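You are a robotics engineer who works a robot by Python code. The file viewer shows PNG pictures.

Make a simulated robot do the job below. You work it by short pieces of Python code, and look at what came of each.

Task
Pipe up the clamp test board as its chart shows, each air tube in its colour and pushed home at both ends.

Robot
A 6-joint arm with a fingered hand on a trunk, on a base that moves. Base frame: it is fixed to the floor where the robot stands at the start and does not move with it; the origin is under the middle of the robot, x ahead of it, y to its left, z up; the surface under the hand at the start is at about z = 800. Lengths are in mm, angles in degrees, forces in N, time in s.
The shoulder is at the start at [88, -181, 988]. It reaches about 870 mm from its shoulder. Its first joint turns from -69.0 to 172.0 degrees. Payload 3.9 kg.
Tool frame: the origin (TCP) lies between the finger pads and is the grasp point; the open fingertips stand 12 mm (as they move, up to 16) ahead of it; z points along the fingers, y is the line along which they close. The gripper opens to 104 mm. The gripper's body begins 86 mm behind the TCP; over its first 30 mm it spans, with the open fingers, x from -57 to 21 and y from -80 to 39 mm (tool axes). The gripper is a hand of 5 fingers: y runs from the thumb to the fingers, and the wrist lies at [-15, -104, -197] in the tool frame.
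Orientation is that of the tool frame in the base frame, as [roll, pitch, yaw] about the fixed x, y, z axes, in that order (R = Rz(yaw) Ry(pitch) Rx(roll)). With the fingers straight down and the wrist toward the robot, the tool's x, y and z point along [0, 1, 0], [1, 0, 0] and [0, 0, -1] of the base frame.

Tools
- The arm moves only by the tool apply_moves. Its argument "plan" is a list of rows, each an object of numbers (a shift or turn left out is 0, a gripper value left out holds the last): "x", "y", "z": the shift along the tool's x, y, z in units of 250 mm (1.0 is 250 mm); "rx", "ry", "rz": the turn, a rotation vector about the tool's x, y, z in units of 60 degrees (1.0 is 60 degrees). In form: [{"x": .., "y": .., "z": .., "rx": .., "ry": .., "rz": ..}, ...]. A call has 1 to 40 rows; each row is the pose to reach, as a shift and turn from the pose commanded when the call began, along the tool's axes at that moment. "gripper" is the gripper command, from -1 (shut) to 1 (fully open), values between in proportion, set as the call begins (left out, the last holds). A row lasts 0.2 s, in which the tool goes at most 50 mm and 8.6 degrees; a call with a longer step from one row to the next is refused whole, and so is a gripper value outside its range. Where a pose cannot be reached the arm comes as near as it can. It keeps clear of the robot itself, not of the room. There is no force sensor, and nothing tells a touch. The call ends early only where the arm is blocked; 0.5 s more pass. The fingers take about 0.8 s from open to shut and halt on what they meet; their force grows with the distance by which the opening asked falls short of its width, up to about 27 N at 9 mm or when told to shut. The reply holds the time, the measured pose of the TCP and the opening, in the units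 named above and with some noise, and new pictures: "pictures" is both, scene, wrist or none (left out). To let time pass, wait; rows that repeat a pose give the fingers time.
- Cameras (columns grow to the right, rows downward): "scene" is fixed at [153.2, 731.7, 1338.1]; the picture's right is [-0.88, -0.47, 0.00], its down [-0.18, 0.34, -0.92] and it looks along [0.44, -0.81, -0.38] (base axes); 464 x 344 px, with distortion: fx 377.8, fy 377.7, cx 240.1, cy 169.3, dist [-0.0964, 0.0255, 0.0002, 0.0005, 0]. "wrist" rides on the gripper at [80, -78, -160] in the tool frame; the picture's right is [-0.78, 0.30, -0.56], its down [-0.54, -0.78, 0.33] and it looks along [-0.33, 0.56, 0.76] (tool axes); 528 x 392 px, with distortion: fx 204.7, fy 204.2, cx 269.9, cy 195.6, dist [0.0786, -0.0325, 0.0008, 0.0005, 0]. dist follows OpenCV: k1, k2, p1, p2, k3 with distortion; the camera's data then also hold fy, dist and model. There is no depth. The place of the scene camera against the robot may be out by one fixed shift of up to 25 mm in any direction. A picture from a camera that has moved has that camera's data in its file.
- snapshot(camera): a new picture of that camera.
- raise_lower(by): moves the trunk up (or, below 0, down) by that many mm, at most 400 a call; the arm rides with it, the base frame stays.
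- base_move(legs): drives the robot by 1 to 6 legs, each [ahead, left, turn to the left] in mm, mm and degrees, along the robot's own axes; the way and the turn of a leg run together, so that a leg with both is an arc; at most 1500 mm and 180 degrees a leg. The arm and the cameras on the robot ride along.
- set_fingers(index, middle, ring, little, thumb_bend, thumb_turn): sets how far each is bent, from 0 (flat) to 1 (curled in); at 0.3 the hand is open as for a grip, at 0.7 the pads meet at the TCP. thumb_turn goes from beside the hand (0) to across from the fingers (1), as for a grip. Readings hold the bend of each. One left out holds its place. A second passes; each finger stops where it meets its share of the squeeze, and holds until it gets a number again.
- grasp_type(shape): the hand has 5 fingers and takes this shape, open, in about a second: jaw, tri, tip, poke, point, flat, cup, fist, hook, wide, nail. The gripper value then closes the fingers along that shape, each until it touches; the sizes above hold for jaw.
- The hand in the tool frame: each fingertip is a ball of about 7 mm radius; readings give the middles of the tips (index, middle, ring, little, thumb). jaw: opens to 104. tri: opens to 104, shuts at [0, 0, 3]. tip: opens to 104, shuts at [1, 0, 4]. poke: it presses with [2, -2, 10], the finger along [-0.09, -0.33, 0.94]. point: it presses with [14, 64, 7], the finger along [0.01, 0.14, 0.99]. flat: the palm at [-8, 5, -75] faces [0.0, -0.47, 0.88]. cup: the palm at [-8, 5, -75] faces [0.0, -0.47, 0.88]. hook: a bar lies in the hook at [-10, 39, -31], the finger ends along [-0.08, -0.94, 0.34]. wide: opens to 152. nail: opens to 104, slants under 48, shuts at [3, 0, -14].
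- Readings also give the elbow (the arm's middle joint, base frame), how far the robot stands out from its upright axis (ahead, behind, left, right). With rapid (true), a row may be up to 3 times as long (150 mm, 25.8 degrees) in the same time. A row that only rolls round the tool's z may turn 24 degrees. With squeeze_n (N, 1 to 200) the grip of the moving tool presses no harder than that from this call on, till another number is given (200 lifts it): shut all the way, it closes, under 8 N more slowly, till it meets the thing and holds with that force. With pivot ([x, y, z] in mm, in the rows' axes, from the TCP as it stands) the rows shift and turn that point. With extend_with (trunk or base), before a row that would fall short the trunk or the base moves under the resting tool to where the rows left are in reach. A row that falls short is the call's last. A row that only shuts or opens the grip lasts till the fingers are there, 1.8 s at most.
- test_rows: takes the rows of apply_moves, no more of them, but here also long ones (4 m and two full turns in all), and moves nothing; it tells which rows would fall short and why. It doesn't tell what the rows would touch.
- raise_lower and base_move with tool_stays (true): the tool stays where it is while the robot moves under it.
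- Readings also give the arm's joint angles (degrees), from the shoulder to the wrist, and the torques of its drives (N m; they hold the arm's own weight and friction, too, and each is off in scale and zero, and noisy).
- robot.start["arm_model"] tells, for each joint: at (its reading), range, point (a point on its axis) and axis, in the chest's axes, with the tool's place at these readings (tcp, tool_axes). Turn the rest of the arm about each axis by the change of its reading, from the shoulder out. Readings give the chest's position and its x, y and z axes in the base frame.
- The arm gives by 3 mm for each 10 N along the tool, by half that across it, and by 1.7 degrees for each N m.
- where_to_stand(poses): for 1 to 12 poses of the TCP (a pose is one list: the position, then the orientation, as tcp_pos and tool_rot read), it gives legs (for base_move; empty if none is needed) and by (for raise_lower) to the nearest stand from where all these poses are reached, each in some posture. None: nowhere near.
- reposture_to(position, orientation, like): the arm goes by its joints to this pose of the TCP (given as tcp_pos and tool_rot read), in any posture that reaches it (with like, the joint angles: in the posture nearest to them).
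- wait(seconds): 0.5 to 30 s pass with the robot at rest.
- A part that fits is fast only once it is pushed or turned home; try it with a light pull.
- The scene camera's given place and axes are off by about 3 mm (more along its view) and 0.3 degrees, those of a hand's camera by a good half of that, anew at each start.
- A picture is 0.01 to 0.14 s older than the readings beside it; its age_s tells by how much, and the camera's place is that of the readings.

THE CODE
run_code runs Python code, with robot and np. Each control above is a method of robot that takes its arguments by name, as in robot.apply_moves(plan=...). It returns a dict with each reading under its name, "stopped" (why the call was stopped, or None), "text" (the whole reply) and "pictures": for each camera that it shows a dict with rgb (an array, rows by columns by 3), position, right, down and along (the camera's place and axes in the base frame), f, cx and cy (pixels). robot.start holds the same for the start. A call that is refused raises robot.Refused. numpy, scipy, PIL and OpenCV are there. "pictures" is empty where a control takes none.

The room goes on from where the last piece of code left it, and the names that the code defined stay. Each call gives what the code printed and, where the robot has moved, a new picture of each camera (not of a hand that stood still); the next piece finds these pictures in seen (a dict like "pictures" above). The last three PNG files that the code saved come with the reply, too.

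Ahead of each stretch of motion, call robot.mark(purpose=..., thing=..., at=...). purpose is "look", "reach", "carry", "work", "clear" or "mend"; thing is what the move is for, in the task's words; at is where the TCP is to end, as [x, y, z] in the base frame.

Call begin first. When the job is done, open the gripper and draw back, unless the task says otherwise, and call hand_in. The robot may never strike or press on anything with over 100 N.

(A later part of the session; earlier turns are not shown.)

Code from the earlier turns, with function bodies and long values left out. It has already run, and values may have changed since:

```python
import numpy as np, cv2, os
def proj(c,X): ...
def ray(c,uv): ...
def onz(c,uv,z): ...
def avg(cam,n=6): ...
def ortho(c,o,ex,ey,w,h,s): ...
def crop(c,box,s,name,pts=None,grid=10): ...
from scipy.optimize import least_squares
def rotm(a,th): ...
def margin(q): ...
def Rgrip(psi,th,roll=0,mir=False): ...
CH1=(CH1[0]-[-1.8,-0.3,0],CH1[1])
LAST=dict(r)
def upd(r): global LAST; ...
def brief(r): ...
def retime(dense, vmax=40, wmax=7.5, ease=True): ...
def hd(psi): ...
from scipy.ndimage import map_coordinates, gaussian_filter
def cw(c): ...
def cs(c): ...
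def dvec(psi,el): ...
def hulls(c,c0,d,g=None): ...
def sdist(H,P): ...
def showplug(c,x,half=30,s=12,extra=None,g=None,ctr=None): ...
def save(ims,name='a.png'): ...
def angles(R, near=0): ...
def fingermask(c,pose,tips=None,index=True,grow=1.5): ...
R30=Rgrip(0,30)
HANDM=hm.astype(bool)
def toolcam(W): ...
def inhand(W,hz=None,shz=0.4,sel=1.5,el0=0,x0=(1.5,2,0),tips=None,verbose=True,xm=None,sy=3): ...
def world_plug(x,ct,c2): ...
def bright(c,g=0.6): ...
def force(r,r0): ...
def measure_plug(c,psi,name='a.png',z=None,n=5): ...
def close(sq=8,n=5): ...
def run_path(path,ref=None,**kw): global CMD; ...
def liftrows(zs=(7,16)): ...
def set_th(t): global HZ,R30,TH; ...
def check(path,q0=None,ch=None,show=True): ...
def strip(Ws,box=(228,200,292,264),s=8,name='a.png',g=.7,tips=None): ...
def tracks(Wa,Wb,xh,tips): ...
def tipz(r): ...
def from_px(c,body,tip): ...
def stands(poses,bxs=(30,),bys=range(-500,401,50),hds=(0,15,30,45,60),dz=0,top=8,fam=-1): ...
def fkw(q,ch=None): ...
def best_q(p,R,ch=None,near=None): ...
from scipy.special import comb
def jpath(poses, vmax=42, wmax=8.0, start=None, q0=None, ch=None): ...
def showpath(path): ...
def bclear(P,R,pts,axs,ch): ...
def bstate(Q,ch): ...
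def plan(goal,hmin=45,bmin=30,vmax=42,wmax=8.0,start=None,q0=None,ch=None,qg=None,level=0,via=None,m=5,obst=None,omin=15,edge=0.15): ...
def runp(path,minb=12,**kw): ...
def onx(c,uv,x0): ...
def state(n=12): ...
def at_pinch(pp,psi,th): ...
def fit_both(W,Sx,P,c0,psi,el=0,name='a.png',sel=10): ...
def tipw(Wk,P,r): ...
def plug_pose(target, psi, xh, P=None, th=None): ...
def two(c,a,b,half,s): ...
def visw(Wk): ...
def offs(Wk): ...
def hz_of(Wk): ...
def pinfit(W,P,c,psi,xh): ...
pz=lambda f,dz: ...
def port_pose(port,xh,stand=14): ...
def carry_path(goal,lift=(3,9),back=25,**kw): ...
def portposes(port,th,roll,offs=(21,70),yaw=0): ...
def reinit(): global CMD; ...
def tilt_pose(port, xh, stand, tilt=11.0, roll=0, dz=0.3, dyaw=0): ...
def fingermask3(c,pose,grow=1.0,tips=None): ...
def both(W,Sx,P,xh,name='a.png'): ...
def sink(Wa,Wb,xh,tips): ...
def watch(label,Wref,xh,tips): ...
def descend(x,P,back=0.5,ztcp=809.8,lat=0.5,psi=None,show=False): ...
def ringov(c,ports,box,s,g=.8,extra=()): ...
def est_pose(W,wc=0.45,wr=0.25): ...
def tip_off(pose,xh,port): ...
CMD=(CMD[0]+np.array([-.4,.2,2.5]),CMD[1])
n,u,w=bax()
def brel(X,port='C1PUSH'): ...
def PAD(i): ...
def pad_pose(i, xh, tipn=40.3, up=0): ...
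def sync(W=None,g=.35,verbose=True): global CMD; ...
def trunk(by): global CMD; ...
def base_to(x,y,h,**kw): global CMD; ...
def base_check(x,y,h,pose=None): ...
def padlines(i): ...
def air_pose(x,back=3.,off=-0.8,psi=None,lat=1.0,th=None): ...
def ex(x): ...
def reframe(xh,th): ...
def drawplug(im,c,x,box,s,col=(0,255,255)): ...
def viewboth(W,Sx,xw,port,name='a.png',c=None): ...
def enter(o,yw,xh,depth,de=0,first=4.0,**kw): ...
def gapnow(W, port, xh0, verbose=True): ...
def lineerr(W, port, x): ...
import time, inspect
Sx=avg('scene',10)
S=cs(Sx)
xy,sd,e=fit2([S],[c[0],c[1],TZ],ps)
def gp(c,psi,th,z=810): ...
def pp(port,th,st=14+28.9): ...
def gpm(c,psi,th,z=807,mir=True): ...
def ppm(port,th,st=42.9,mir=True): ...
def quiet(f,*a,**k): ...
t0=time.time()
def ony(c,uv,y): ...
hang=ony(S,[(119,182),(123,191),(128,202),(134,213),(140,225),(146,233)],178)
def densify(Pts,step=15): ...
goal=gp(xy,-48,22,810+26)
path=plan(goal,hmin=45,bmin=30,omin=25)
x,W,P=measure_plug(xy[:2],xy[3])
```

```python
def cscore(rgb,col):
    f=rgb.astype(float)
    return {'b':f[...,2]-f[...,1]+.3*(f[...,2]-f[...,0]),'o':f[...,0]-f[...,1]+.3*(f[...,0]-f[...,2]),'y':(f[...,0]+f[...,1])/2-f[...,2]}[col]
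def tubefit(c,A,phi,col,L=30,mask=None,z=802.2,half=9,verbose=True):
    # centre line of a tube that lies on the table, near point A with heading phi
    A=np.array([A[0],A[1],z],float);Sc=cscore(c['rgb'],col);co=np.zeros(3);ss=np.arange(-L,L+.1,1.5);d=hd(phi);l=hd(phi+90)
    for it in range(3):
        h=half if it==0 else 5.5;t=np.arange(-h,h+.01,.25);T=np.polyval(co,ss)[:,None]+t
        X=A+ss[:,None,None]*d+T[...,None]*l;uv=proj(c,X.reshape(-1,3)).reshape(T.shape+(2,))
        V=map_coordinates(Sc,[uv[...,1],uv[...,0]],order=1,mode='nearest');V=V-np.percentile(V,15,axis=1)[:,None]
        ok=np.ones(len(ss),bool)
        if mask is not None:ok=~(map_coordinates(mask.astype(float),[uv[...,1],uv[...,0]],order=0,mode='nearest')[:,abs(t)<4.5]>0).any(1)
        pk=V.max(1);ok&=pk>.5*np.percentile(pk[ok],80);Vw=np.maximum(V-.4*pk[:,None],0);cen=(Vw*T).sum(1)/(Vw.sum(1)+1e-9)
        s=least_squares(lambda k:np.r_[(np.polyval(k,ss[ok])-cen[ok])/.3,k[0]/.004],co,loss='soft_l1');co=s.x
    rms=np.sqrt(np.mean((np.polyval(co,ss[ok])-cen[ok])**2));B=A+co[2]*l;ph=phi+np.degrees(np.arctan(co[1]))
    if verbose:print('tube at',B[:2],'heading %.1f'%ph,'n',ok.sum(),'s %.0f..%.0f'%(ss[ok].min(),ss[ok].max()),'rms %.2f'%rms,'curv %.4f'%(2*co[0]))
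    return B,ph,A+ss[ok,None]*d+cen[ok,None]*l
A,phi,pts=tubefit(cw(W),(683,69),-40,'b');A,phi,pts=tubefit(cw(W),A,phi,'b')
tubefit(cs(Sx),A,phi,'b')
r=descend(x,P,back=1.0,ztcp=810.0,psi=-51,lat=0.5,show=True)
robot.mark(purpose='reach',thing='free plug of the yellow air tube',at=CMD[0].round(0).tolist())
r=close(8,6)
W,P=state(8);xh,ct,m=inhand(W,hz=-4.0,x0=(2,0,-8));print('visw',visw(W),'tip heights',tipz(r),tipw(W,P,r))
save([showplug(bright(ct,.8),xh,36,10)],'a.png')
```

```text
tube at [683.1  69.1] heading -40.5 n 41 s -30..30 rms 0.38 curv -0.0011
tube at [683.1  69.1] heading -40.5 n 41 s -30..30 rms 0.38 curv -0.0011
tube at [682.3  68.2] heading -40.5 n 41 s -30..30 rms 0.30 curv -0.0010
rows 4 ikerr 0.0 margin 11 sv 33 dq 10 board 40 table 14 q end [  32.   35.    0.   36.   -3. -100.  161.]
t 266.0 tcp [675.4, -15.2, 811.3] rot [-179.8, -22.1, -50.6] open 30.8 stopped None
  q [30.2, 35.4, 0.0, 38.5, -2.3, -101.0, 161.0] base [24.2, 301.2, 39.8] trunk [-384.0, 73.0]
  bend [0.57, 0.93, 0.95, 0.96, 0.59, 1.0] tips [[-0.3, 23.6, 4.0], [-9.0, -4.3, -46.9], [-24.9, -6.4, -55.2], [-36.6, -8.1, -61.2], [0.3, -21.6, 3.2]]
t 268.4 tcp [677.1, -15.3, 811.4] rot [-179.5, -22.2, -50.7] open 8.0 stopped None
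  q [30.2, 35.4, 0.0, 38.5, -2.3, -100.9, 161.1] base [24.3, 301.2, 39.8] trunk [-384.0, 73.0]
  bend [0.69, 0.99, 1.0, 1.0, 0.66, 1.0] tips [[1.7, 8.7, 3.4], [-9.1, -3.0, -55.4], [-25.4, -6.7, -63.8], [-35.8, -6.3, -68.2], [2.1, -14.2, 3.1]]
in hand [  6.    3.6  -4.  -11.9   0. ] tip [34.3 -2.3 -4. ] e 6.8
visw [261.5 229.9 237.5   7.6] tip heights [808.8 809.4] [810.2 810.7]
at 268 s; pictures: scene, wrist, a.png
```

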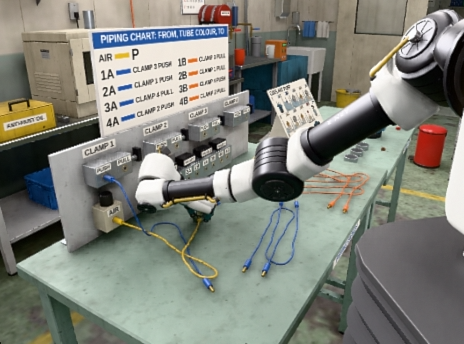

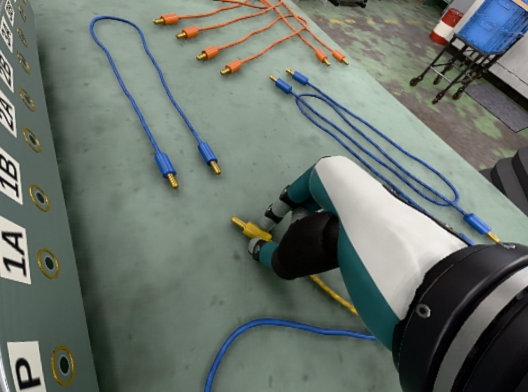

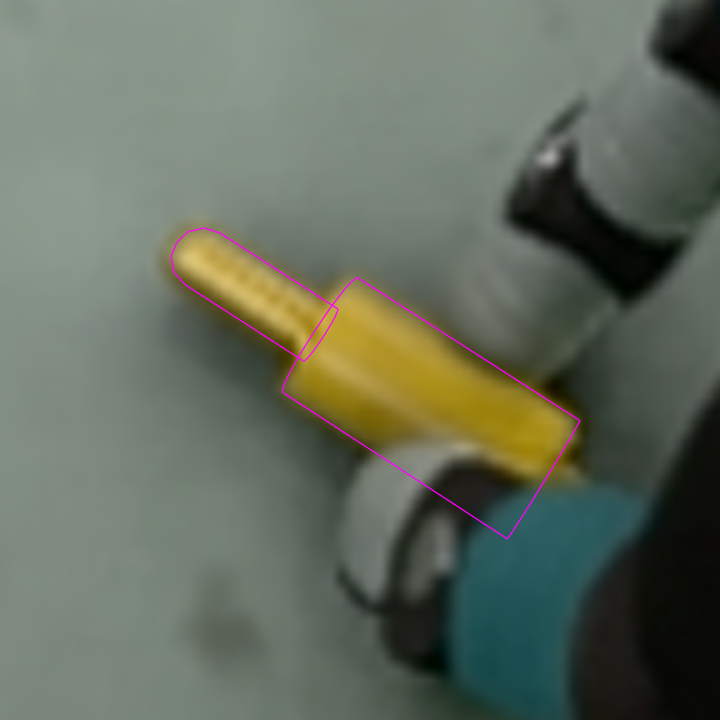

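```python
Z0=CMD[0][2];print(CMD[0])
def pinch_l():
    t=np.array(LAST['fingertips']);return R30@((t[0]+t[4])/2)
def lowpath(c1,psi1,z0,up=7.0,low=2.2,hop=28,vmax=13,wmax=6.5,ctrl=None,th1=None):
    # slide low while turning, rise over the last 'hop' mm; c1 = place of the pinch
    pl=R30.T@pinch_l();a=CMD[0]+CMD[1]@pl;psi0,th0=angles(CMD[1],psi1)[:2];th1=th0 if th1 is None else th1
    K=[a[:2]]+([np.array(k,float) for k in ctrl] if ctrl else [])+[np.array(c1[:2],float)];m=len(K)-1;t=np.linspace(0,1,120)[:,None]
    B=sum(comb(m,i)*t**i*(1-t)**(m-i)*K[i] for i in range(m+1));s=np.r_[0,np.cumsum(np.linalg.norm(np.diff(B,axis=0),axis=1))];L=s[-1]
    sm=lambda f:(lambda g:g*g*(3-2*g))(np.clip(f,0,1));h0=max(L-hop-10,4)
    zp=a[2]-CMD[0][2]+z0;dense=[]
    for b,si in zip(B,s):
        f=np.clip(si/max(h0,L*.5),0,1);R=Rgrip(psi0+(psi1-psi0)*f,th0+(th1-th0)*f);z=zp+low+(up-low)*sm((si-h0)/min(12,max(L-h0,1)))
        dense.append((np.r_[b,z]-R@pl,R))
    first=(CMD[0]+[0,0,z0+low-CMD[0][2]],CMD[1]);dense[0]=first
    return [first]+retime(dense,vmax,wmax)
tgt=A+3.5*hd(-5)
path=lowpath(tgt,-3,Z0,up=8.0,ctrl=[(674,25)]);showpath(path)
robot.mark(purpose='carry',thing='free plug of the yellow air tube',at=path[-1][0].round(0).tolist())
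r=runp(path)
W,P=state(8);xh,ct,m=inhand(W,hz=-5.3,x0=(xh[0],xh[1],xh[3]));print('visw',visw(W),'tip heights',tipz(r),tipw(W,P,r))
save([showplug(bright(ct,.8),xh,46,9)],'a.png')
```

```text
[674.5 -16.4 810. ]
[675. -16. 812.] [-51.  22.  -0.]
[674. -13. 812.] [-48.  22.   0.]
[674.  -7. 812.] [-41.  22.  -0.]
[673.  -1. 812.] [-35.  22.  -0.]
[673.   5. 812.] [-29.  22.   0.]
[674.  11. 812.] [-22.  22.   0.]
[674.  17. 812.] [-16.  22.  -0.]
[675.  23. 812.] [-10.  22.  -0.]
[676.  29. 812.] [-3. 22. -0.]
[677.  40. 818.] [-3. 22. -0.]
[680.  52. 818.] [-3. 22. -0.]
[682.  61. 818.] [-3. 22. -0.]
[683.  66. 818.] [-3. 22. -0.]
rows 13 ikerr 0.0 margin 11 sv 32 dq 9 board 40 table 16 q end [  7.  33.   0.  76.  -8. -91. 134.]
t 271.9 tcp [684.3, 67.8, 817.1] rot [-179.9, -22.0, -2.8] open 6.7 stopped None
  q [5.9, 33.6, 0.0, 77.8, -8.0, -92.2, 134.4] base [24.3, 301.2, 39.8] trunk [-384.0, 73.0]
  bend [0.68, 0.98, 1.0, 1.0, 0.67, 1.0] tips [[0.8, 9.8, 4.5], [-8.1, -2.7, -54.7], [-24.9, -5.1, -62.1], [-36.0, -7.4, -68.6], [0.7, -13.1, 2.9]]
in hand [ 6.7  3.4 -5.3 -6.7 -0.1] tip [35.4  0.  -5.4] e 8.9
visw [261.5 229.8 236.8   7. ] tip heights [813.2 814.7] [813.3 814.8]
at 272 s; pictures: scene, wrist, a.png
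```

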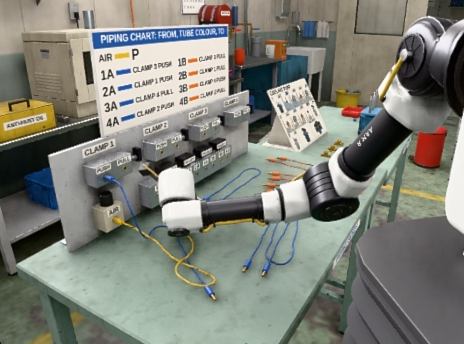

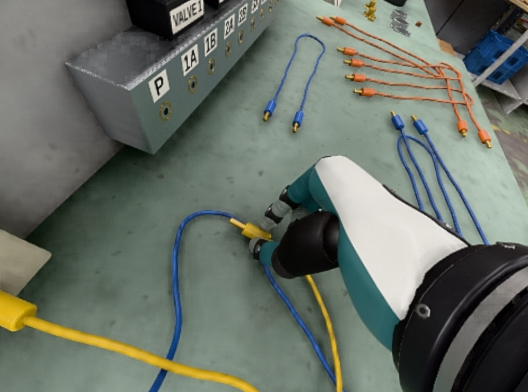

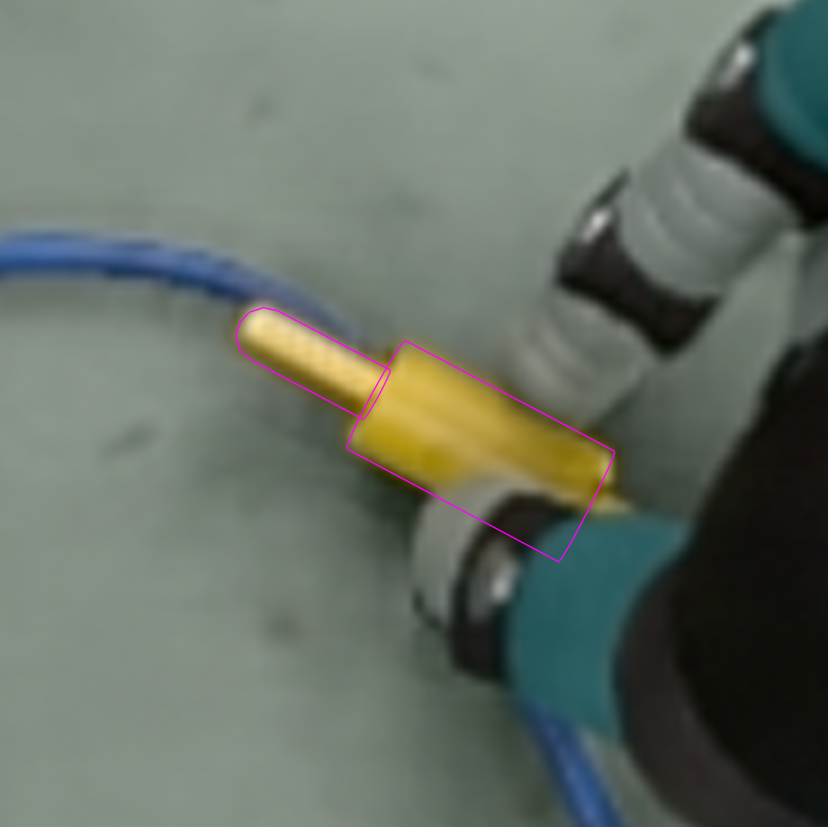

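```python
def heldmask(W,xh,grow=1.5):
    ct=toolcam(W);yy,xx=np.mgrid[:392,:528];Pp=np.c_[xx.ravel(),yy.ravel()]
    sub=(abs(Pp[:,0]-255)<55)&(abs(Pp[:,1]-235)<45);mm_=np.zeros(len(Pp),bool)
    for H in hulls(ct,xh[:3],dvec(xh[3],xh[4]),None):mm_[sub]|=sdist(H,Pp[sub])<grow
    return mm_.reshape(392,528)
def anvil(W,P,xh,A,phi,col,L=55,name='a.png',half=9):
    c=cw(W);m=fingermask(c,P,grow=2.0)|heldmask(W,xh)|(HANDM&(np.mgrid[:392,:528][1]>282))
    for k in range(2):A,phi,pts=tubefit(c,A,phi,col,L,m,verbose=k==1,half=half if k==0 else 6)
    X,d=world_plug(xh,toolcam(W),c);ps=np.degrees(np.arctan2(d[1],d[0]));pin=P[0]+P[1]@R30.T@pinch_l()
    pc=X+((pin-X)@d)*d;s=np.linalg.solve(np.c_[hd(ps)[:2],-hd(phi)[:2]],(A-pc)[:2])
    print('pinch on axis',pc,'plug heading %.1f crossing angle %.1f  crossing at s=%.1f  centre ahead of pinch %.1f'%(ps,ps-phi,s[0],(X-pc)@d))
    box=np.array([210,185,310,290.]);im=drawplug(crop(bright(c,.8),box,8,None,proj(c,np.vstack([pts,A+np.outer([-8,-4,0,4,8],hd(phi))])),0),c,np.r_[X,ps,0],box,8);save([im],name)
    return dict(A=A,phi=phi,pc=pc,psi=ps,s=s[0])
an=anvil(W,P,xh,A,phi,'b',45)
Sx=avg('scene',8);crop(bright(cs(Sx),.8),(140,205,220,265),14,'b.png',None,10);
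```

```text
tube at [672.8  60.1] heading -42.8 n 17 s -6..45 rms 3.37 curv 0.0023
pinch on axis [685.9  70.3 811.9] plug heading -9.3 crossing angle 33.5  crossing at s=-29.6  centre ahead of pinch 4.4
at 272 s; pictures: a.png, b.png
```

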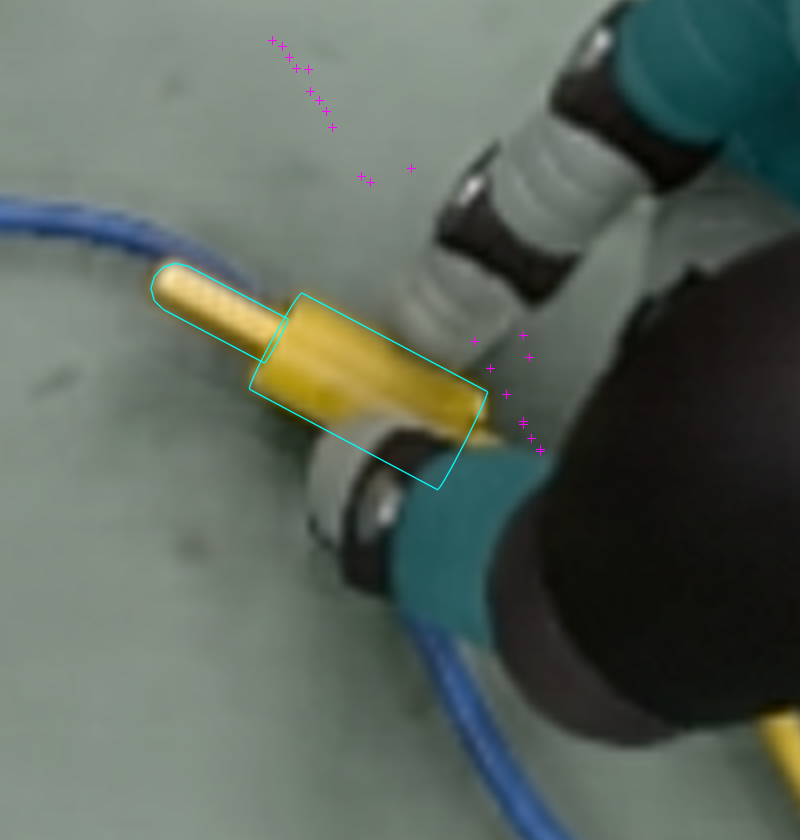

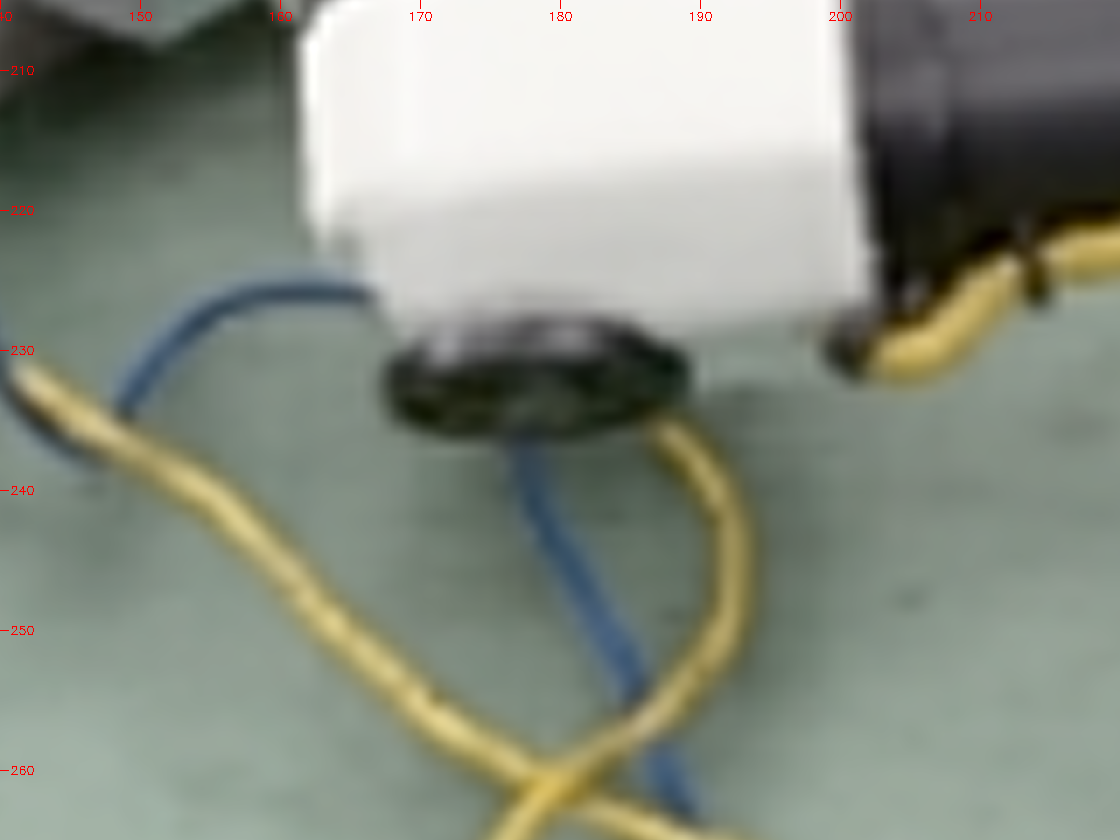

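```python
def tubefit(c,A,phi,col,L=30,mask=None,z=802.2,half=9,verbose=True,thr=14,deg=2):
    A=np.array([A[0],A[1],z],float);Sc=cscore(c['rgb'],col);co=np.zeros(4);ss=np.arange(-L,L+.1,1.5);d=hd(phi);l=hd(phi+90)
    for it in range(3):
        h=half if it==0 else 6;t=np.arange(-h,h+.01,.25);T=np.polyval(co,ss)[:,None]+t
        X=A+ss[:,None,None]*d+T[...,None]*l;uv=proj(c,X.reshape(-1,3)).reshape(T.shape+(2,))
        V=map_coordinates(Sc,[uv[...,1],uv[...,0]],order=1,mode='nearest')
        M=np.zeros(V.shape,bool) if mask is None else map_coordinates(mask.astype(float),[uv[...,1],uv[...,0]],order=0,mode='nearest')>0
        bg=np.median(V[~M]) if it==0 else bg;V=np.where(M,0,V-bg);pk=V.max(1);Vw=np.maximum(V-.4*pk[:,None],0);cen=(Vw*T).sum(1)/(Vw.sum(1)+1e-9)
        ok=(pk>max(thr,.45*np.percentile(pk,90)))&~(M&(abs(T-cen[:,None])<3.2)).any(1)
        s=least_squares(lambda k:np.r_[(np.polyval(k,ss[ok])-cen[ok])/.3,k[1]/.01,k[0]/(1e-4 if deg==3 else 1e-7)],co,loss='soft_l1',x_scale=[1e-5,1e-3,.1,1]);co=s.x
    rms=np.sqrt(np.mean((np.polyval(co,ss[ok])-cen[ok])**2));B=A+co[3]*l;ph=phi+np.degrees(np.arctan(co[2]))
    if verbose:print('tube at',B[:2],'heading %.1f'%ph,'n',ok.sum(),'s %.0f..%.0f'%(ss[ok].min(),ss[ok].max()),'rms %.2f'%rms,'curv %.4f'%(2*co[1]))
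    return B,ph,A+ss[ok,None]*d+cen[ok,None]*l
def anvil(W,P,xh,A,phi,col,L=50,name='a.png',half=16,deg=3):
    c=cw(W);m=fingermask(c,P,grow=2.0)|heldmask(W,xh)|(HANDM&(np.mgrid[:392,:528][1]>282))
    X,d=world_plug(xh,toolcam(W),c);ps=np.degrees(np.arctan2(d[1],d[0]));pin=P[0]+P[1]@R30.T@pinch_l();pc=X+((pin-X)@d)*d
    for k in range(3):
        A=np.r_[A[:2],802.2];A=A+((pc-A)@hd(phi))*hd(phi)
        A,phi,pts=tubefit(c,A,phi,col,L,m,verbose=k==2,half=half if k==0 else 10,deg=deg)
    s=np.linalg.solve(np.c_[hd(ps)[:2],-hd(phi)[:2]],(A-pc)[:2])
    print('pinch on axis',pc,'plug heading %.1f crossing angle %.1f  crossing at s=%.1f  centre ahead of pinch %.1f'%(ps,ps-phi,s[0],(X-pc)@d))
    box=np.array([200,180,310,300.]);im=drawplug(crop(bright(c,.8),box,7,None,proj(c,np.vstack([pts,A+np.outer([-8,-4,0,4,8],hd(phi))])),0),c,np.r_[X,ps,0],box,7);save([im],name)
    return dict(A=A,phi=phi,pc=pc,psi=ps,s=s[0])
pp_=onz(cw(W),[(237.5,218.8),(263.8,265)],802.2);print(pp_)
an=anvil(W,P,xh,pp_.mean(0),np.degrees(np.arctan2(*(pp_[0]-pp_[1])[1::-1])),'b',45)
```

```text
[[712.3  57.1 802.2]
 [673.8  91.9 802.2]]
tube at [682.3  62.5] heading -16.3 n 6 s 38..45 rms 0.07 curv 0.0048
pinch on axis [685.9  70.3 811.9] plug heading -9.3 crossing angle 7.0  crossing at s=-69.4  centre ahead of pinch 4.4
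at 272 s; pictures: a.png
```

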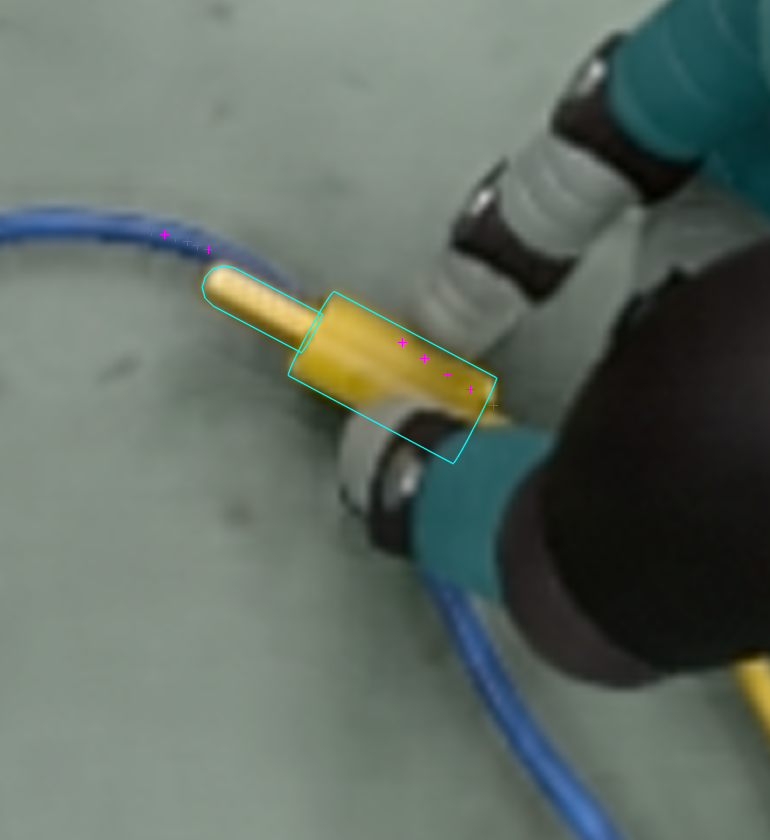

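```python
def cscore(rgb,col):
    f=rgb.astype(float);s=f.sum(-1)/3+25
    return 100*{'b':f[...,2]-f[...,1],'o':f[...,0]-f[...,1],'y':f[...,0]-f[...,2]}[col]/s
def tubepts(c,A,phi,col,L,half,mask=None,z=802.2,thr=22):
    A=np.array([A[0],A[1],z],float);Sc=cscore(c['rgb'],col);ss=np.arange(-L,L+.1,1.5);d=hd(phi);l=hd(phi+90);t=np.arange(-half,half+.01,.25)
    X=A+ss[:,None,None]*d+t[None,:,None]*l;uv=proj(c,X.reshape(-1,3)).reshape(X.shape[:2]+(2,))
    V=map_coordinates(Sc,[uv[...,1],uv[...,0]],order=1,mode='nearest');V-=np.median(V)
    M=np.zeros(V.shape,bool) if mask is None else map_coordinates(mask.astype(float),[uv[...,1],uv[...,0]],order=0,mode='nearest')>0
    out=[]
    for s,v,m in zip(ss,V,M):
        v=np.where(m,0,v);k=v.argmax()
        if v[k]<thr:continue
        a=b=k
        while a>0 and v[a]>.5*v[k]:a-=1
        while b<len(v)-1 and v[b]>.5*v[k]:b+=1
        if a==0 or b==len(v)-1 or m[max(a-2,0):b+3].any():continue
        out.append((s,(t[a]+t[b])/2,t[b]-t[a]))
    o=np.array(out);return A,o[(o[:,2]>.8*np.median(o[:,2]))&(o[:,2]<1.35*np.median(o[:,2]))]
def tubefit(c,A,phi,col,L=30,mask=None,z=802.2,half=16,verbose=True,deg=3):
    A,o=tubepts(c,A,phi,col,L,half,mask,z);d=hd(phi);l=hd(phi+90)
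    co=least_squares(lambda k:np.r_[(np.polyval(k,o[:,0])-o[:,1])/.3,k[1]/.006,k[0]/(5e-5 if deg==3 else 1e-7)],[0,0,0,np.median(o[:,1])],loss='soft_l1',x_scale=[1e-5,1e-3,.1,1]).x
    rms=np.sqrt(np.mean((np.polyval(co,o[:,0])-o[:,1])**2));B=A+co[3]*l;ph=phi+np.degrees(np.arctan(co[2]))
    if verbose:print('tube at',B[:2],'heading %.1f'%ph,'n',(o[:,0]<0).sum(),(o[:,0]>0).sum(),'rms %.2f'%rms,'curv %.4f'%(2*co[1]),'width %.1f'%np.median(o[:,2]))
    return B,ph,A+o[:,:1]*d+o[:,1:2]*l
def anvil(W,P,xh,A,phi,col,L=50,name='a.png',half=16,deg=3):
    c=cw(W);m=heldmask(W,xh,.8)
    X,d=world_plug(xh,toolcam(W),c);ps=np.degrees(np.arctan2(d[1],d[0]));pin=P[0]+P[1]@R30.T@pinch_l();pc=X+((pin-X)@d)*d
    for k in range(3):
        A=np.r_[A[:2],802.2];A=A+((pc-A)@hd(phi))*hd(phi)
        A,phi,pts=tubefit(c,A,phi,col,L,m,verbose=k==2,half=half,deg=deg)
    s=np.linalg.solve(np.c_[hd(ps)[:2],-hd(phi)[:2]],(A-pc)[:2])
    print('pinch on axis',pc,'plug heading %.1f crossing angle %.1f  crossing at s=%.1f  centre ahead of pinch %.1f'%(ps,ps-phi,s[0],(X-pc)@d))
    box=np.array([200,180,310,300.]);im=drawplug(crop(bright(c,.8),box,7,None,proj(c,np.vstack([pts,A+np.outer([-8,-4,0,4,8],hd(phi))])),0),c,np.r_[X,ps,0],box,7);save([im],name)
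    return dict(A=A,phi=phi,pc=pc,psi=ps,s=s[0])
an=anvil(W,P,xh,pp_.mean(0),-42,'b',50)
```

```text
tube at [689.9  74.5] heading -43.4 n 21 3 rms 0.51 curv 0.0088 width 4.6
pinch on axis [685.9  70.3 811.9] plug heading -9.3 crossing angle 34.1  crossing at s=10.4  centre ahead of pinch 4.4
at 272 s; pictures: a.png
```

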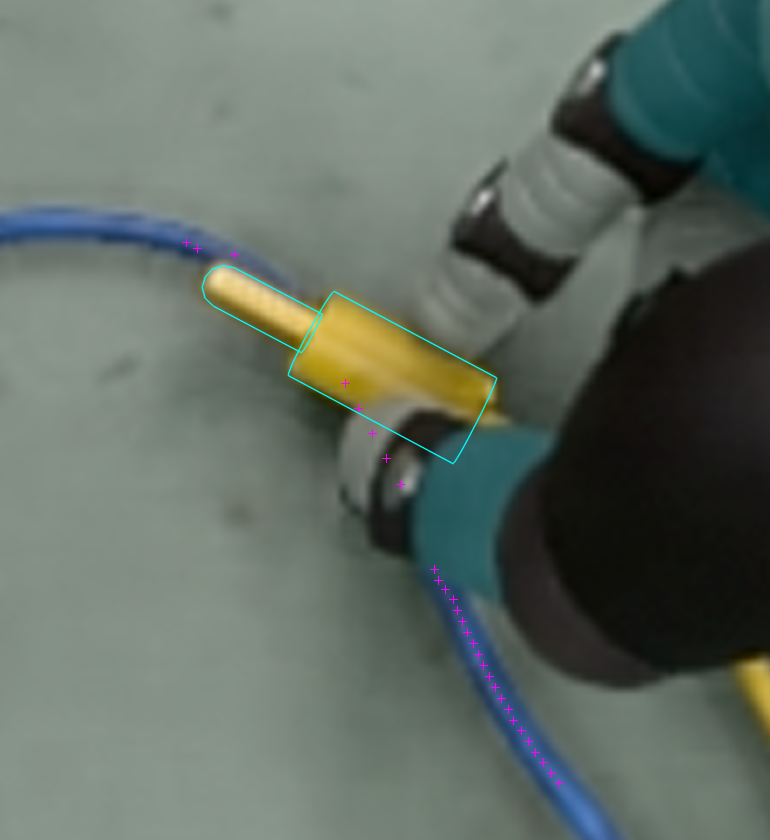

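```python
def cscore(rgb,col):
    f=rgb.astype(float);s=gaussian_filter(f.sum(-1)/3,5)+25
    return 100*{'b':f[...,2]-f[...,1],'o':f[...,0]-f[...,1],'y':f[...,0]-f[...,2]}[col]/s
A_,o=tubepts(cw(W),(693,74.5),-42,'b',60,22,heldmask(W,xh,.8),thr=14);print(o.round(1).tolist())
im=ortho(bright(cw(W),.8),np.r_[A_[:2],802.2]-70*hd(-42)+30*hd(48),hd(-42),-hd(48),140,60,8)
for s_,t_,_ in o:cv2.drawMarker(im,(int((s_+70)*8),int((30-t_)*8)),(255,0,255),cv2.MARKER_CROSS,7,1)
cv2.line(im,(0,240),(1120,240),(0,255,255),1);save([im],'a.png')
```

```text
[[-60.0, -1.6, 4.2], [-58.5, -1.5, 4.5], [-57.0, -1.2, 4.5], [-55.5, -1.0, 4.5], [-54.0, -0.8, 4.5], [-52.5, -0.6, 4.2], [-51.0, -0.4, 4.2], [-49.5, -0.1, 4.2], [-48.0, 0.1, 4.2], [-46.5, 0.2, 4.5], [-45.0, 0.4, 4.2], [-43.5, 0.4, 4.2], [-42.0, 0.5, 4.5], [-40.5, 0.6, 4.2], [-39.0, 0.5, 4.5], [-37.5, 0.4, 4.2], [-36.0, 0.4, 4.2], [-34.5, 0.4, 4.2], [-33.0, 0.1, 4.2], [-31.5, 0.0, 4.5], [-30.0, -0.1, 4.2], [-28.5, -0.2, 4.5], [-27.0, -0.4, 4.8], [-25.5, -0.2, 4.5], [-24.0, 0.0, 4.0], [-22.5, 0.0, 4.5], [30.0, 1.9, 3.8]]
at 272 s; pictures: a.png
```

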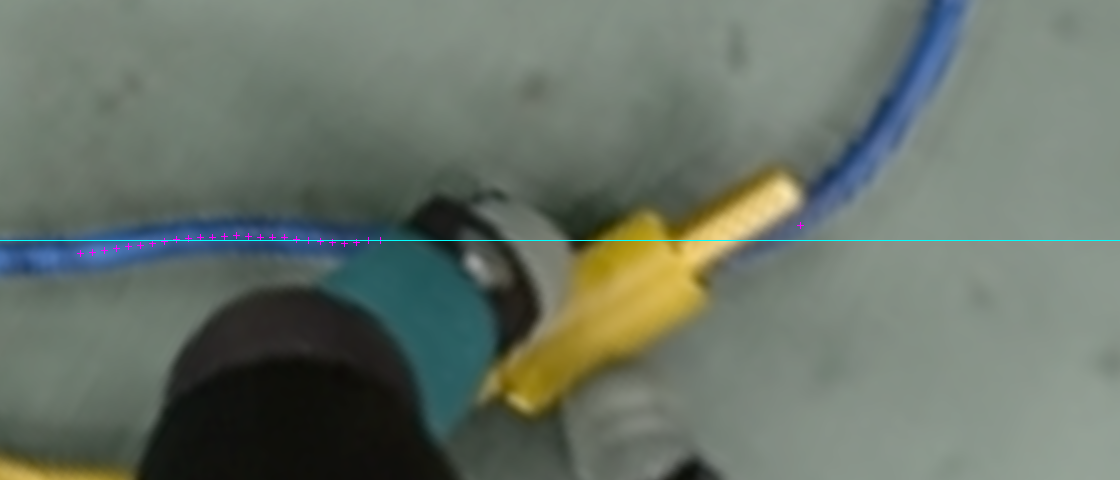

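```python
def about_pinch(pose,d,dpsi=0):
    pv=pose[1]@R30.T@pinch_l();Q=rotm(w,np.radians(dpsi));return (pose[0]+np.array(d,float)+pv-Q@pv,Q@pose[1])
d=np.r_[np.array([687.2,80.0])-an['pc'][:2],0]
p1=about_pinch(CMD,d*.6+[0,0,.4],-4);p2=about_pinch(CMD,d+[0,0,0.2],-7);p3=about_pinch(CMD,d+[0,0,-1.5],-7)
robot.mark(purpose='work',thing='seat the yellow plug deeper in the pinch',at=(p3[0]-[0,0,4.5]).round(0).tolist())
r=run_path([p1,p2,p3]);Wa,Pa=state(6);print(r['tcp_pos'],visw(Wa))
r=upd(robot.apply_moves(plan=[dict(x=0)]*2,gripper=-1,squeeze_n=1));Wb,Pb=state(6);print(r['tcp_pos'],r['fingertips'][0],r['fingertips'][4],visw(Wb))
r=run_path(liftrows((-1.5,-3,-4.4)));Wc,Pc=state(6);print(r['tcp_pos'],r['fingertips'][0],r['fingertips'][4],visw(Wc),tipz(r))
strip([W,Wa,Wb,Wc],box=(222,200,292,270),s=5)
```

```text
[686.1, 76.4, 816.9] [263.  230.5 237.4   6.9]
[685.8, 76.8, 816.6] [0.8, 9.8, 4.5] [0.8, -12.6, 3.0] [263.  230.2 237.4   7.2]
[686.5, 77.2, 813.9] [0.8, 9.8, 4.5] [1.1, -13.3, 3.7] [267.5 232.8 240.2   7.4] [810.  810.9]
at 275 s; pictures: scene, wrist, a.png
```

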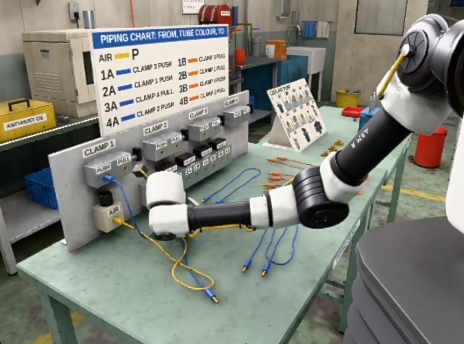

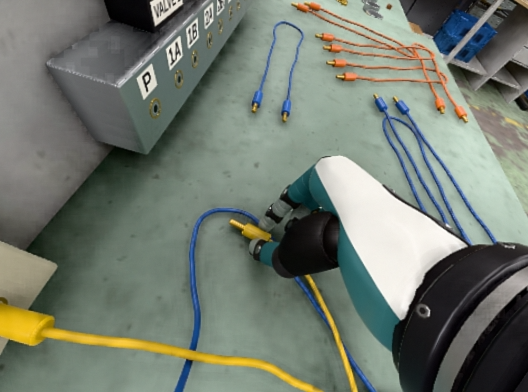

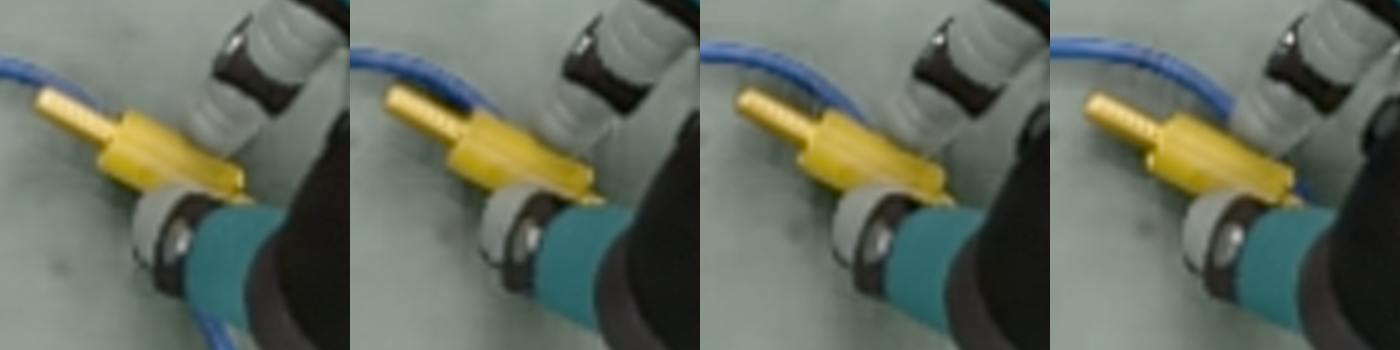

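```python
ims=[]
for Wk,Pk in [(W,P),(Wa,Pa),(Wb,Pb),(Wc,Pc)]:
    im=ortho(bright(cw(Wk),.8),[750,135,802.2],[0,-1,0],[-1,0,0],105,140,3.6)
    for y_ in range(40,135,10):cv2.line(im,(int((135-y_)*3.6),0),(int((135-y_)*3.6),500),(255,255,255) if y_%50==0 else (150,170,150),1)
    for x_ in range(650,750,50):cv2.line(im,(0,int((750-x_)*3.6)),(400,int((750-x_)*3.6)),(255,255,255),1)
    ims.append(im);print(Pk[0])
save(ims,'a.png');print(CMD[0])
x2,ct,m=inhand(Wc,hz=-5,x0=(xh[0],xh[1],xh[3]))
Sx=avg('scene',8);crop(bright(cs(Sx),.8),(130,205,220,285),12,'b.png',None,10);
```

```text
[683.4  66.5 817.2]
[684.8  76.2 816.7]
[684.6  76.6 816.4]
[684.   77.9 814. ]
[684.6  76.2 812.1]
in hand [ 6.8  4.  -5.  -7.3 -0.2] tip [35.4  0.3 -5.1] e 6.6
at 275 s; pictures: a.png, b.png
```

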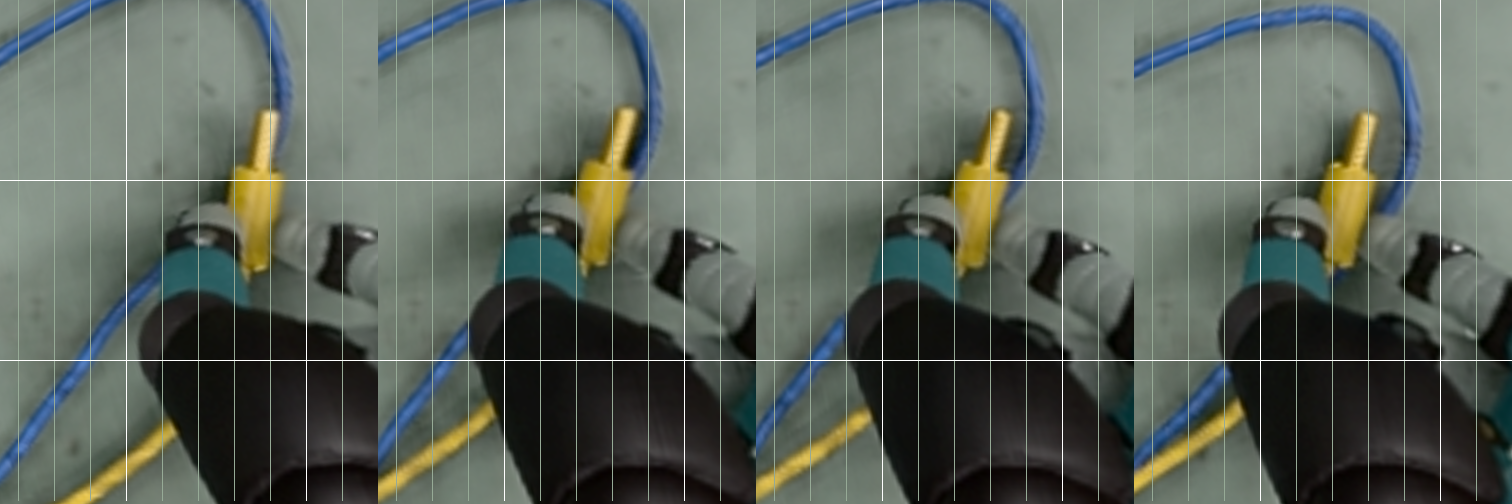

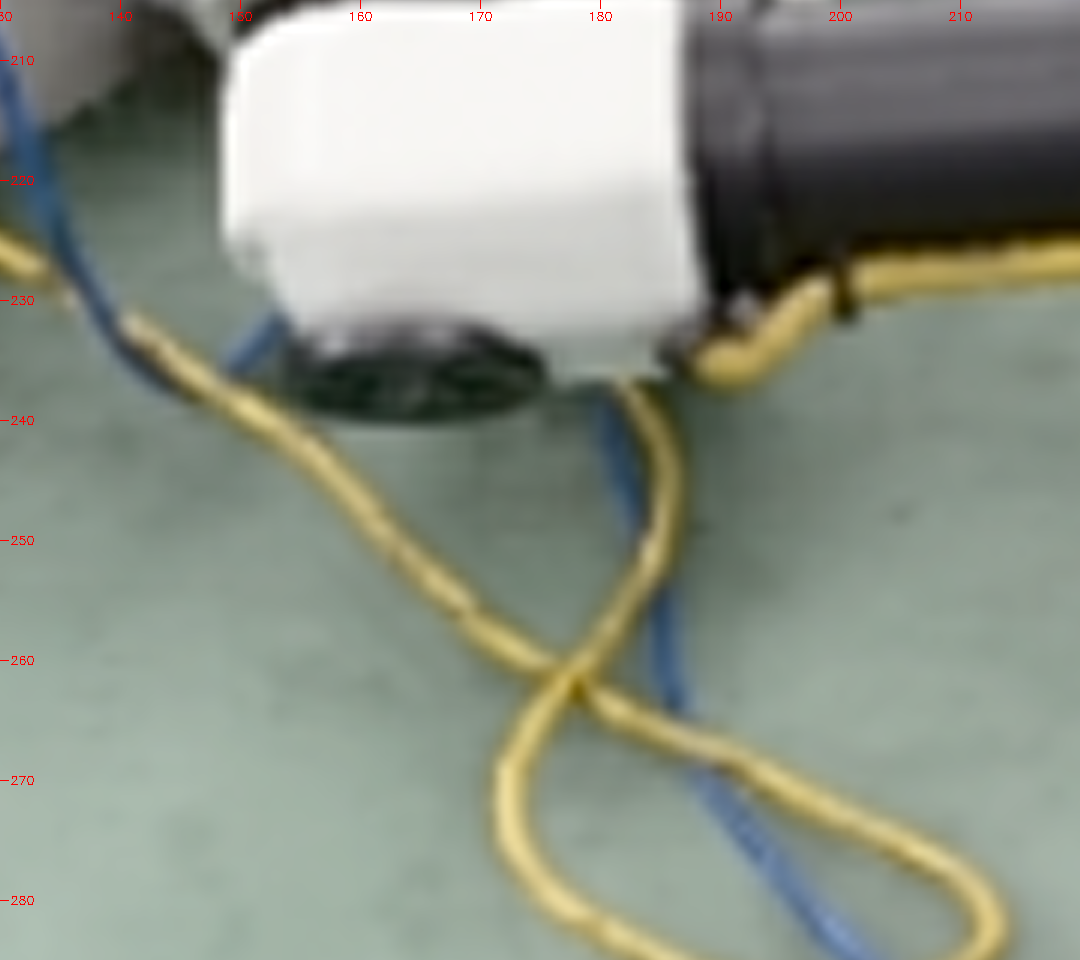

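```python
robot.mark(purpose='mend',thing='seat the yellow plug deeper in the pinch',at=(CMD[0]+[0,0,6]).round(0).tolist())
rf=LAST
r=run_path(liftrows((0,0,0,0,2,4,6)),gripper=-1,squeeze_n=8);brief(r);print('force change',force(r,rf))
W,P=state(8);xh,ct,m=inhand(W,hz=-5.3,x0=(xh[0],xh[1],xh[3]));print('visw',visw(W),tipz(r),CMD[0],P[0])
def local(W,P,xh,A,phi,col,name='a.png',L=60,half=24):
    c=cw(W);A_,o=tubepts(c,A,phi,col,L,half,heldmask(W,xh,.8),thr=14);s=7
    org=A_-70*hd(phi)+35*hd(phi+90);im=ortho(bright(c,.8),org,hd(phi),-hd(phi+90),140,70,s);px=lambda X:(int(((X-org)@hd(phi))*s),int(-((X-org)@hd(phi+90))*s))
    for s_,t_,_ in o:cv2.drawMarker(im,(int((s_+70)*s),int((35-t_)*s)),(255,0,255),cv2.MARKER_CROSS,7,1)
    cv2.line(im,(0,35*s),(140*s,35*s),(0,255,255),1);cv2.line(im,(70*s,30*s),(70*s,40*s),(0,255,255),1)
    X,d=world_plug(xh,toolcam(W),c);pin=P[0]+P[1]@R30.T@pinch_l();pc=X+((pin-X)@d)*d
    cv2.line(im,px(X-12.5*d),px(X+12.5*d),(255,0,0),2);cv2.circle(im,px(pc),5,(255,0,0),1);save([im],name)
    print('pinch',pc,'local',(pc-A_)@hd(phi),(pc-A_)@hd(phi+90),'heading %.1f'%np.degrees(np.arctan2(d[1],d[0])),'centre ahead %.1f'%((X-pc)@d));print(o[::2,:2].round(1).tolist());return pc,o
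pc,o=local(W,P,xh,(678,76),-42,'b')
```

```text
t 276.6 tcp [685.1, 78.0, 816.3] rot [-179.5, -21.9, -9.8] open 4.0 stopped None
  q [11.2, 30.9, 0.0, 72.9, -10.4, -95.9, 137.5] base [24.3, 301.2, 39.8] trunk [-384.0, 73.0]
  bend [0.67, 0.99, 1.0, 1.0, 0.67, 1.0] tips [[0.8, 9.8, 4.5], [-8.7, -3.3, -56.6], [-24.5, -4.2, -63.5], [-37.6, -6.3, -68.8], [-0.2, -12.2, 3.3]]
force change [-0.7 -1.2  4.6]
in hand [ 6.2  4.2 -5.3 -1.3 -0.2] tip [35.1  3.5 -5.4] e 7.9
visw [263.  230.7 236.9   6.2] [812.3 813.3] [684.6  76.2 818.1] [684.4  76.9 817.4]
pinch [686.9  80.8 812.1] local 3.3809646376150444 9.557086289769071 heading -10.8 centre ahead 4.4
[[-60.0, 7.0], [-57.0, 7.0], [-54.0, 7.1], [-51.0, 7.2], [-48.0, 7.5], [-45.0, 7.5], [-42.0, 7.9], [21.0, -0.4], [24.0, 0.2], [27.0, 1.1], [30.0, 2.2], [33.0, 4.0], [36.0, 5.8]]
at 277 s; pictures: scene, wrist, a.png
```

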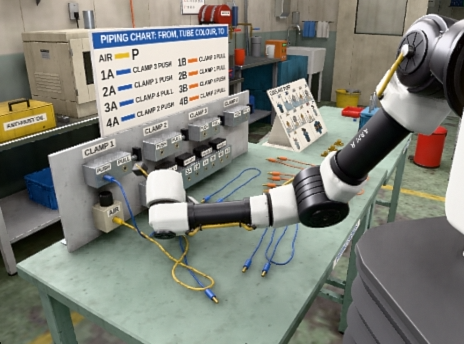

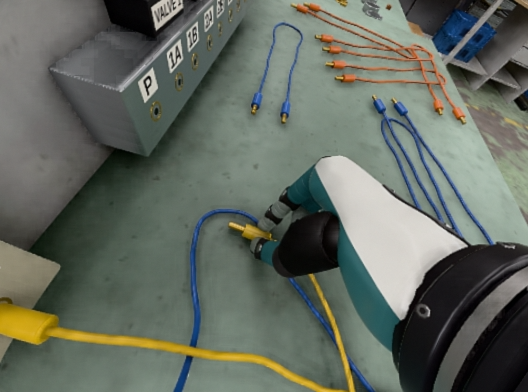

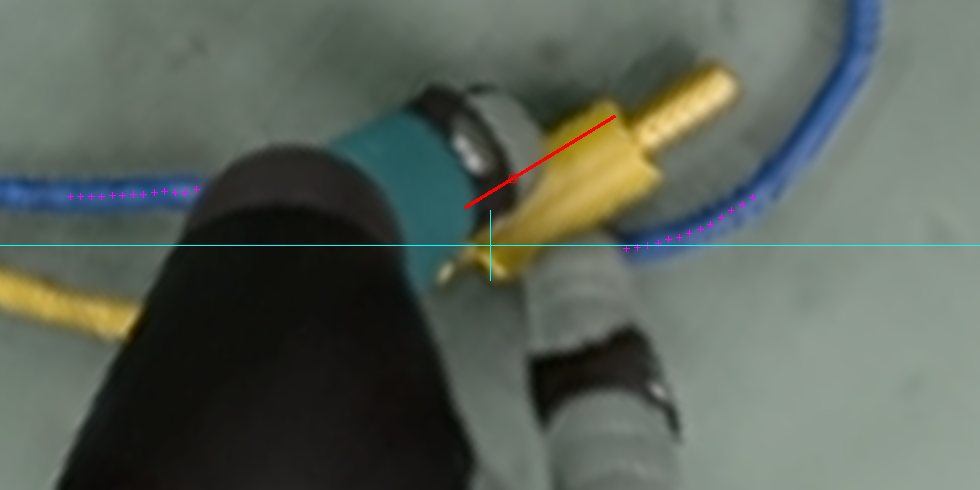

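```python
d=np.array([-7.6,-1.0,0])
robot.mark(purpose='mend',thing='seat the yellow plug deeper in the pinch',at=(CMD[0]+d-[0,0,8]).round(0).tolist())
r=run_path([about_pinch(CMD,d*.5+[0,0,1.2],-4),about_pinch(CMD,d+[0,0,.8],-8),about_pinch(CMD,d+[0,0,-2],-8)]);brief(r)
W,P=state(8);xh,ct,m=inhand(W,hz=-5.5,x0=(xh[0],xh[1],xh[3]));print('visw',visw(W),tipz(r),CMD[0],P[0])
pc,o=local(W,P,xh,(678,76),-42,'b')
```

```text
t 277.6 tcp [678.2, 76.0, 816.8] rot [-179.7, -22.1, -17.9] open 4.2 stopped None
  q [14.3, 29.6, 0.0, 69.4, -10.9, -100.1, 143.0] base [24.3, 301.2, 39.8] trunk [-384.0, 73.0]
  bend [0.67, 0.99, 1.0, 1.0, 0.67, 1.0] tips [[0.8, 9.8, 4.5], [-8.3, -3.1, -56.3], [-25.5, -6.0, -63.0], [-36.9, -6.8, -67.7], [-0.2, -12.2, 3.3]]
in hand [ 6.5  4.1 -5.5 -0.8 -0.2] tip [35.4  3.7 -5.7] e 8.7
visw [263.  230.7 236.8   6.1] [812.9 813.7] [676.9  75.5 816.1] [677.6  76.6 816.6]
pinch [680.6  80.1 811.1] local -0.775069326831224 4.776269213359899 heading -18.5 centre ahead 4.7
[[-60.0, 8.1], [-57.0, 7.9], [-54.0, 7.6], [-51.0, 7.4], [-48.0, 7.8], [15.0, -5.5], [18.0, -5.0], [21.0, -4.0], [24.0, -3.0], [27.0, -1.6], [30.0, 0.1], [33.0, 2.5], [36.0, 5.1], [39.0, 8.6]]
at 278 s; pictures: scene, wrist, a.png
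```

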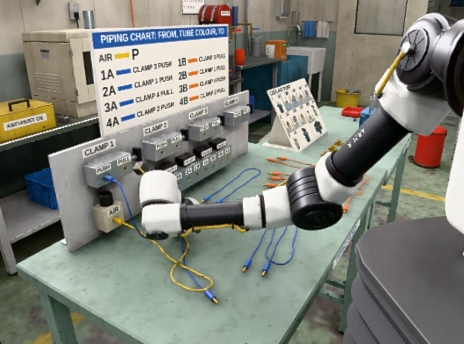

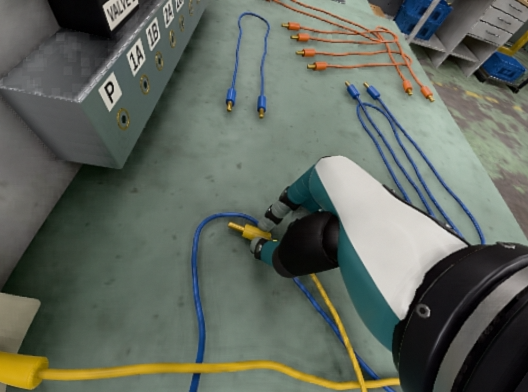

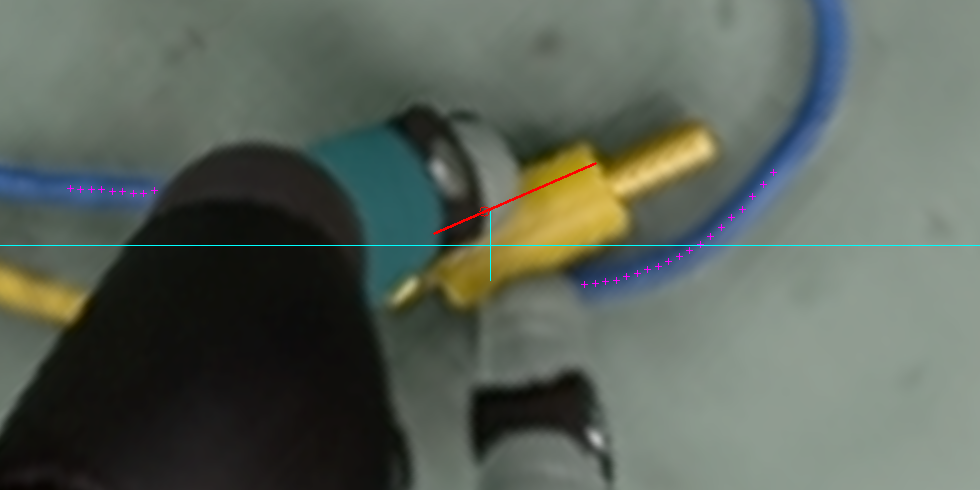

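```python
r=run_path(liftrows((3,6)));
W,P=state(8);xh,ct,m=inhand(W,hz=-6.5,x0=(xh[0],xh[1],xh[3]));print('visw',visw(W),tipz(r),CMD[0],P[0],r['tcp_pos'],r['opening'])
pc,o=local(W,P,xh,(678,76),-42,'b')
```

```text
in hand [ 6.5  3.9 -6.5 -1.3 -0.2] tip [35.4  3.3 -6.6] e 9.8
visw [263.  230.8 236.6   5.8] [816.1 816.9] [676.9  75.5 822.1] [678.   75.9 820.6] [677.5, 76.3, 820.0] 4.2
pinch [680.9  79.2 814.1] local 0.010583938966929916 4.279390741181465 heading -18.9 centre ahead 4.7
[[-60.0, 10.1], [-57.0, 10.1], [-54.0, 10.1], [-51.0, 9.9], [-48.0, 9.8], [-45.0, 9.6], [24.0, -1.2], [27.0, 0.0], [30.0, 1.4], [33.0, 3.5], [36.0, 6.1]]
at 279 s; pictures: scene, wrist, a.png
```

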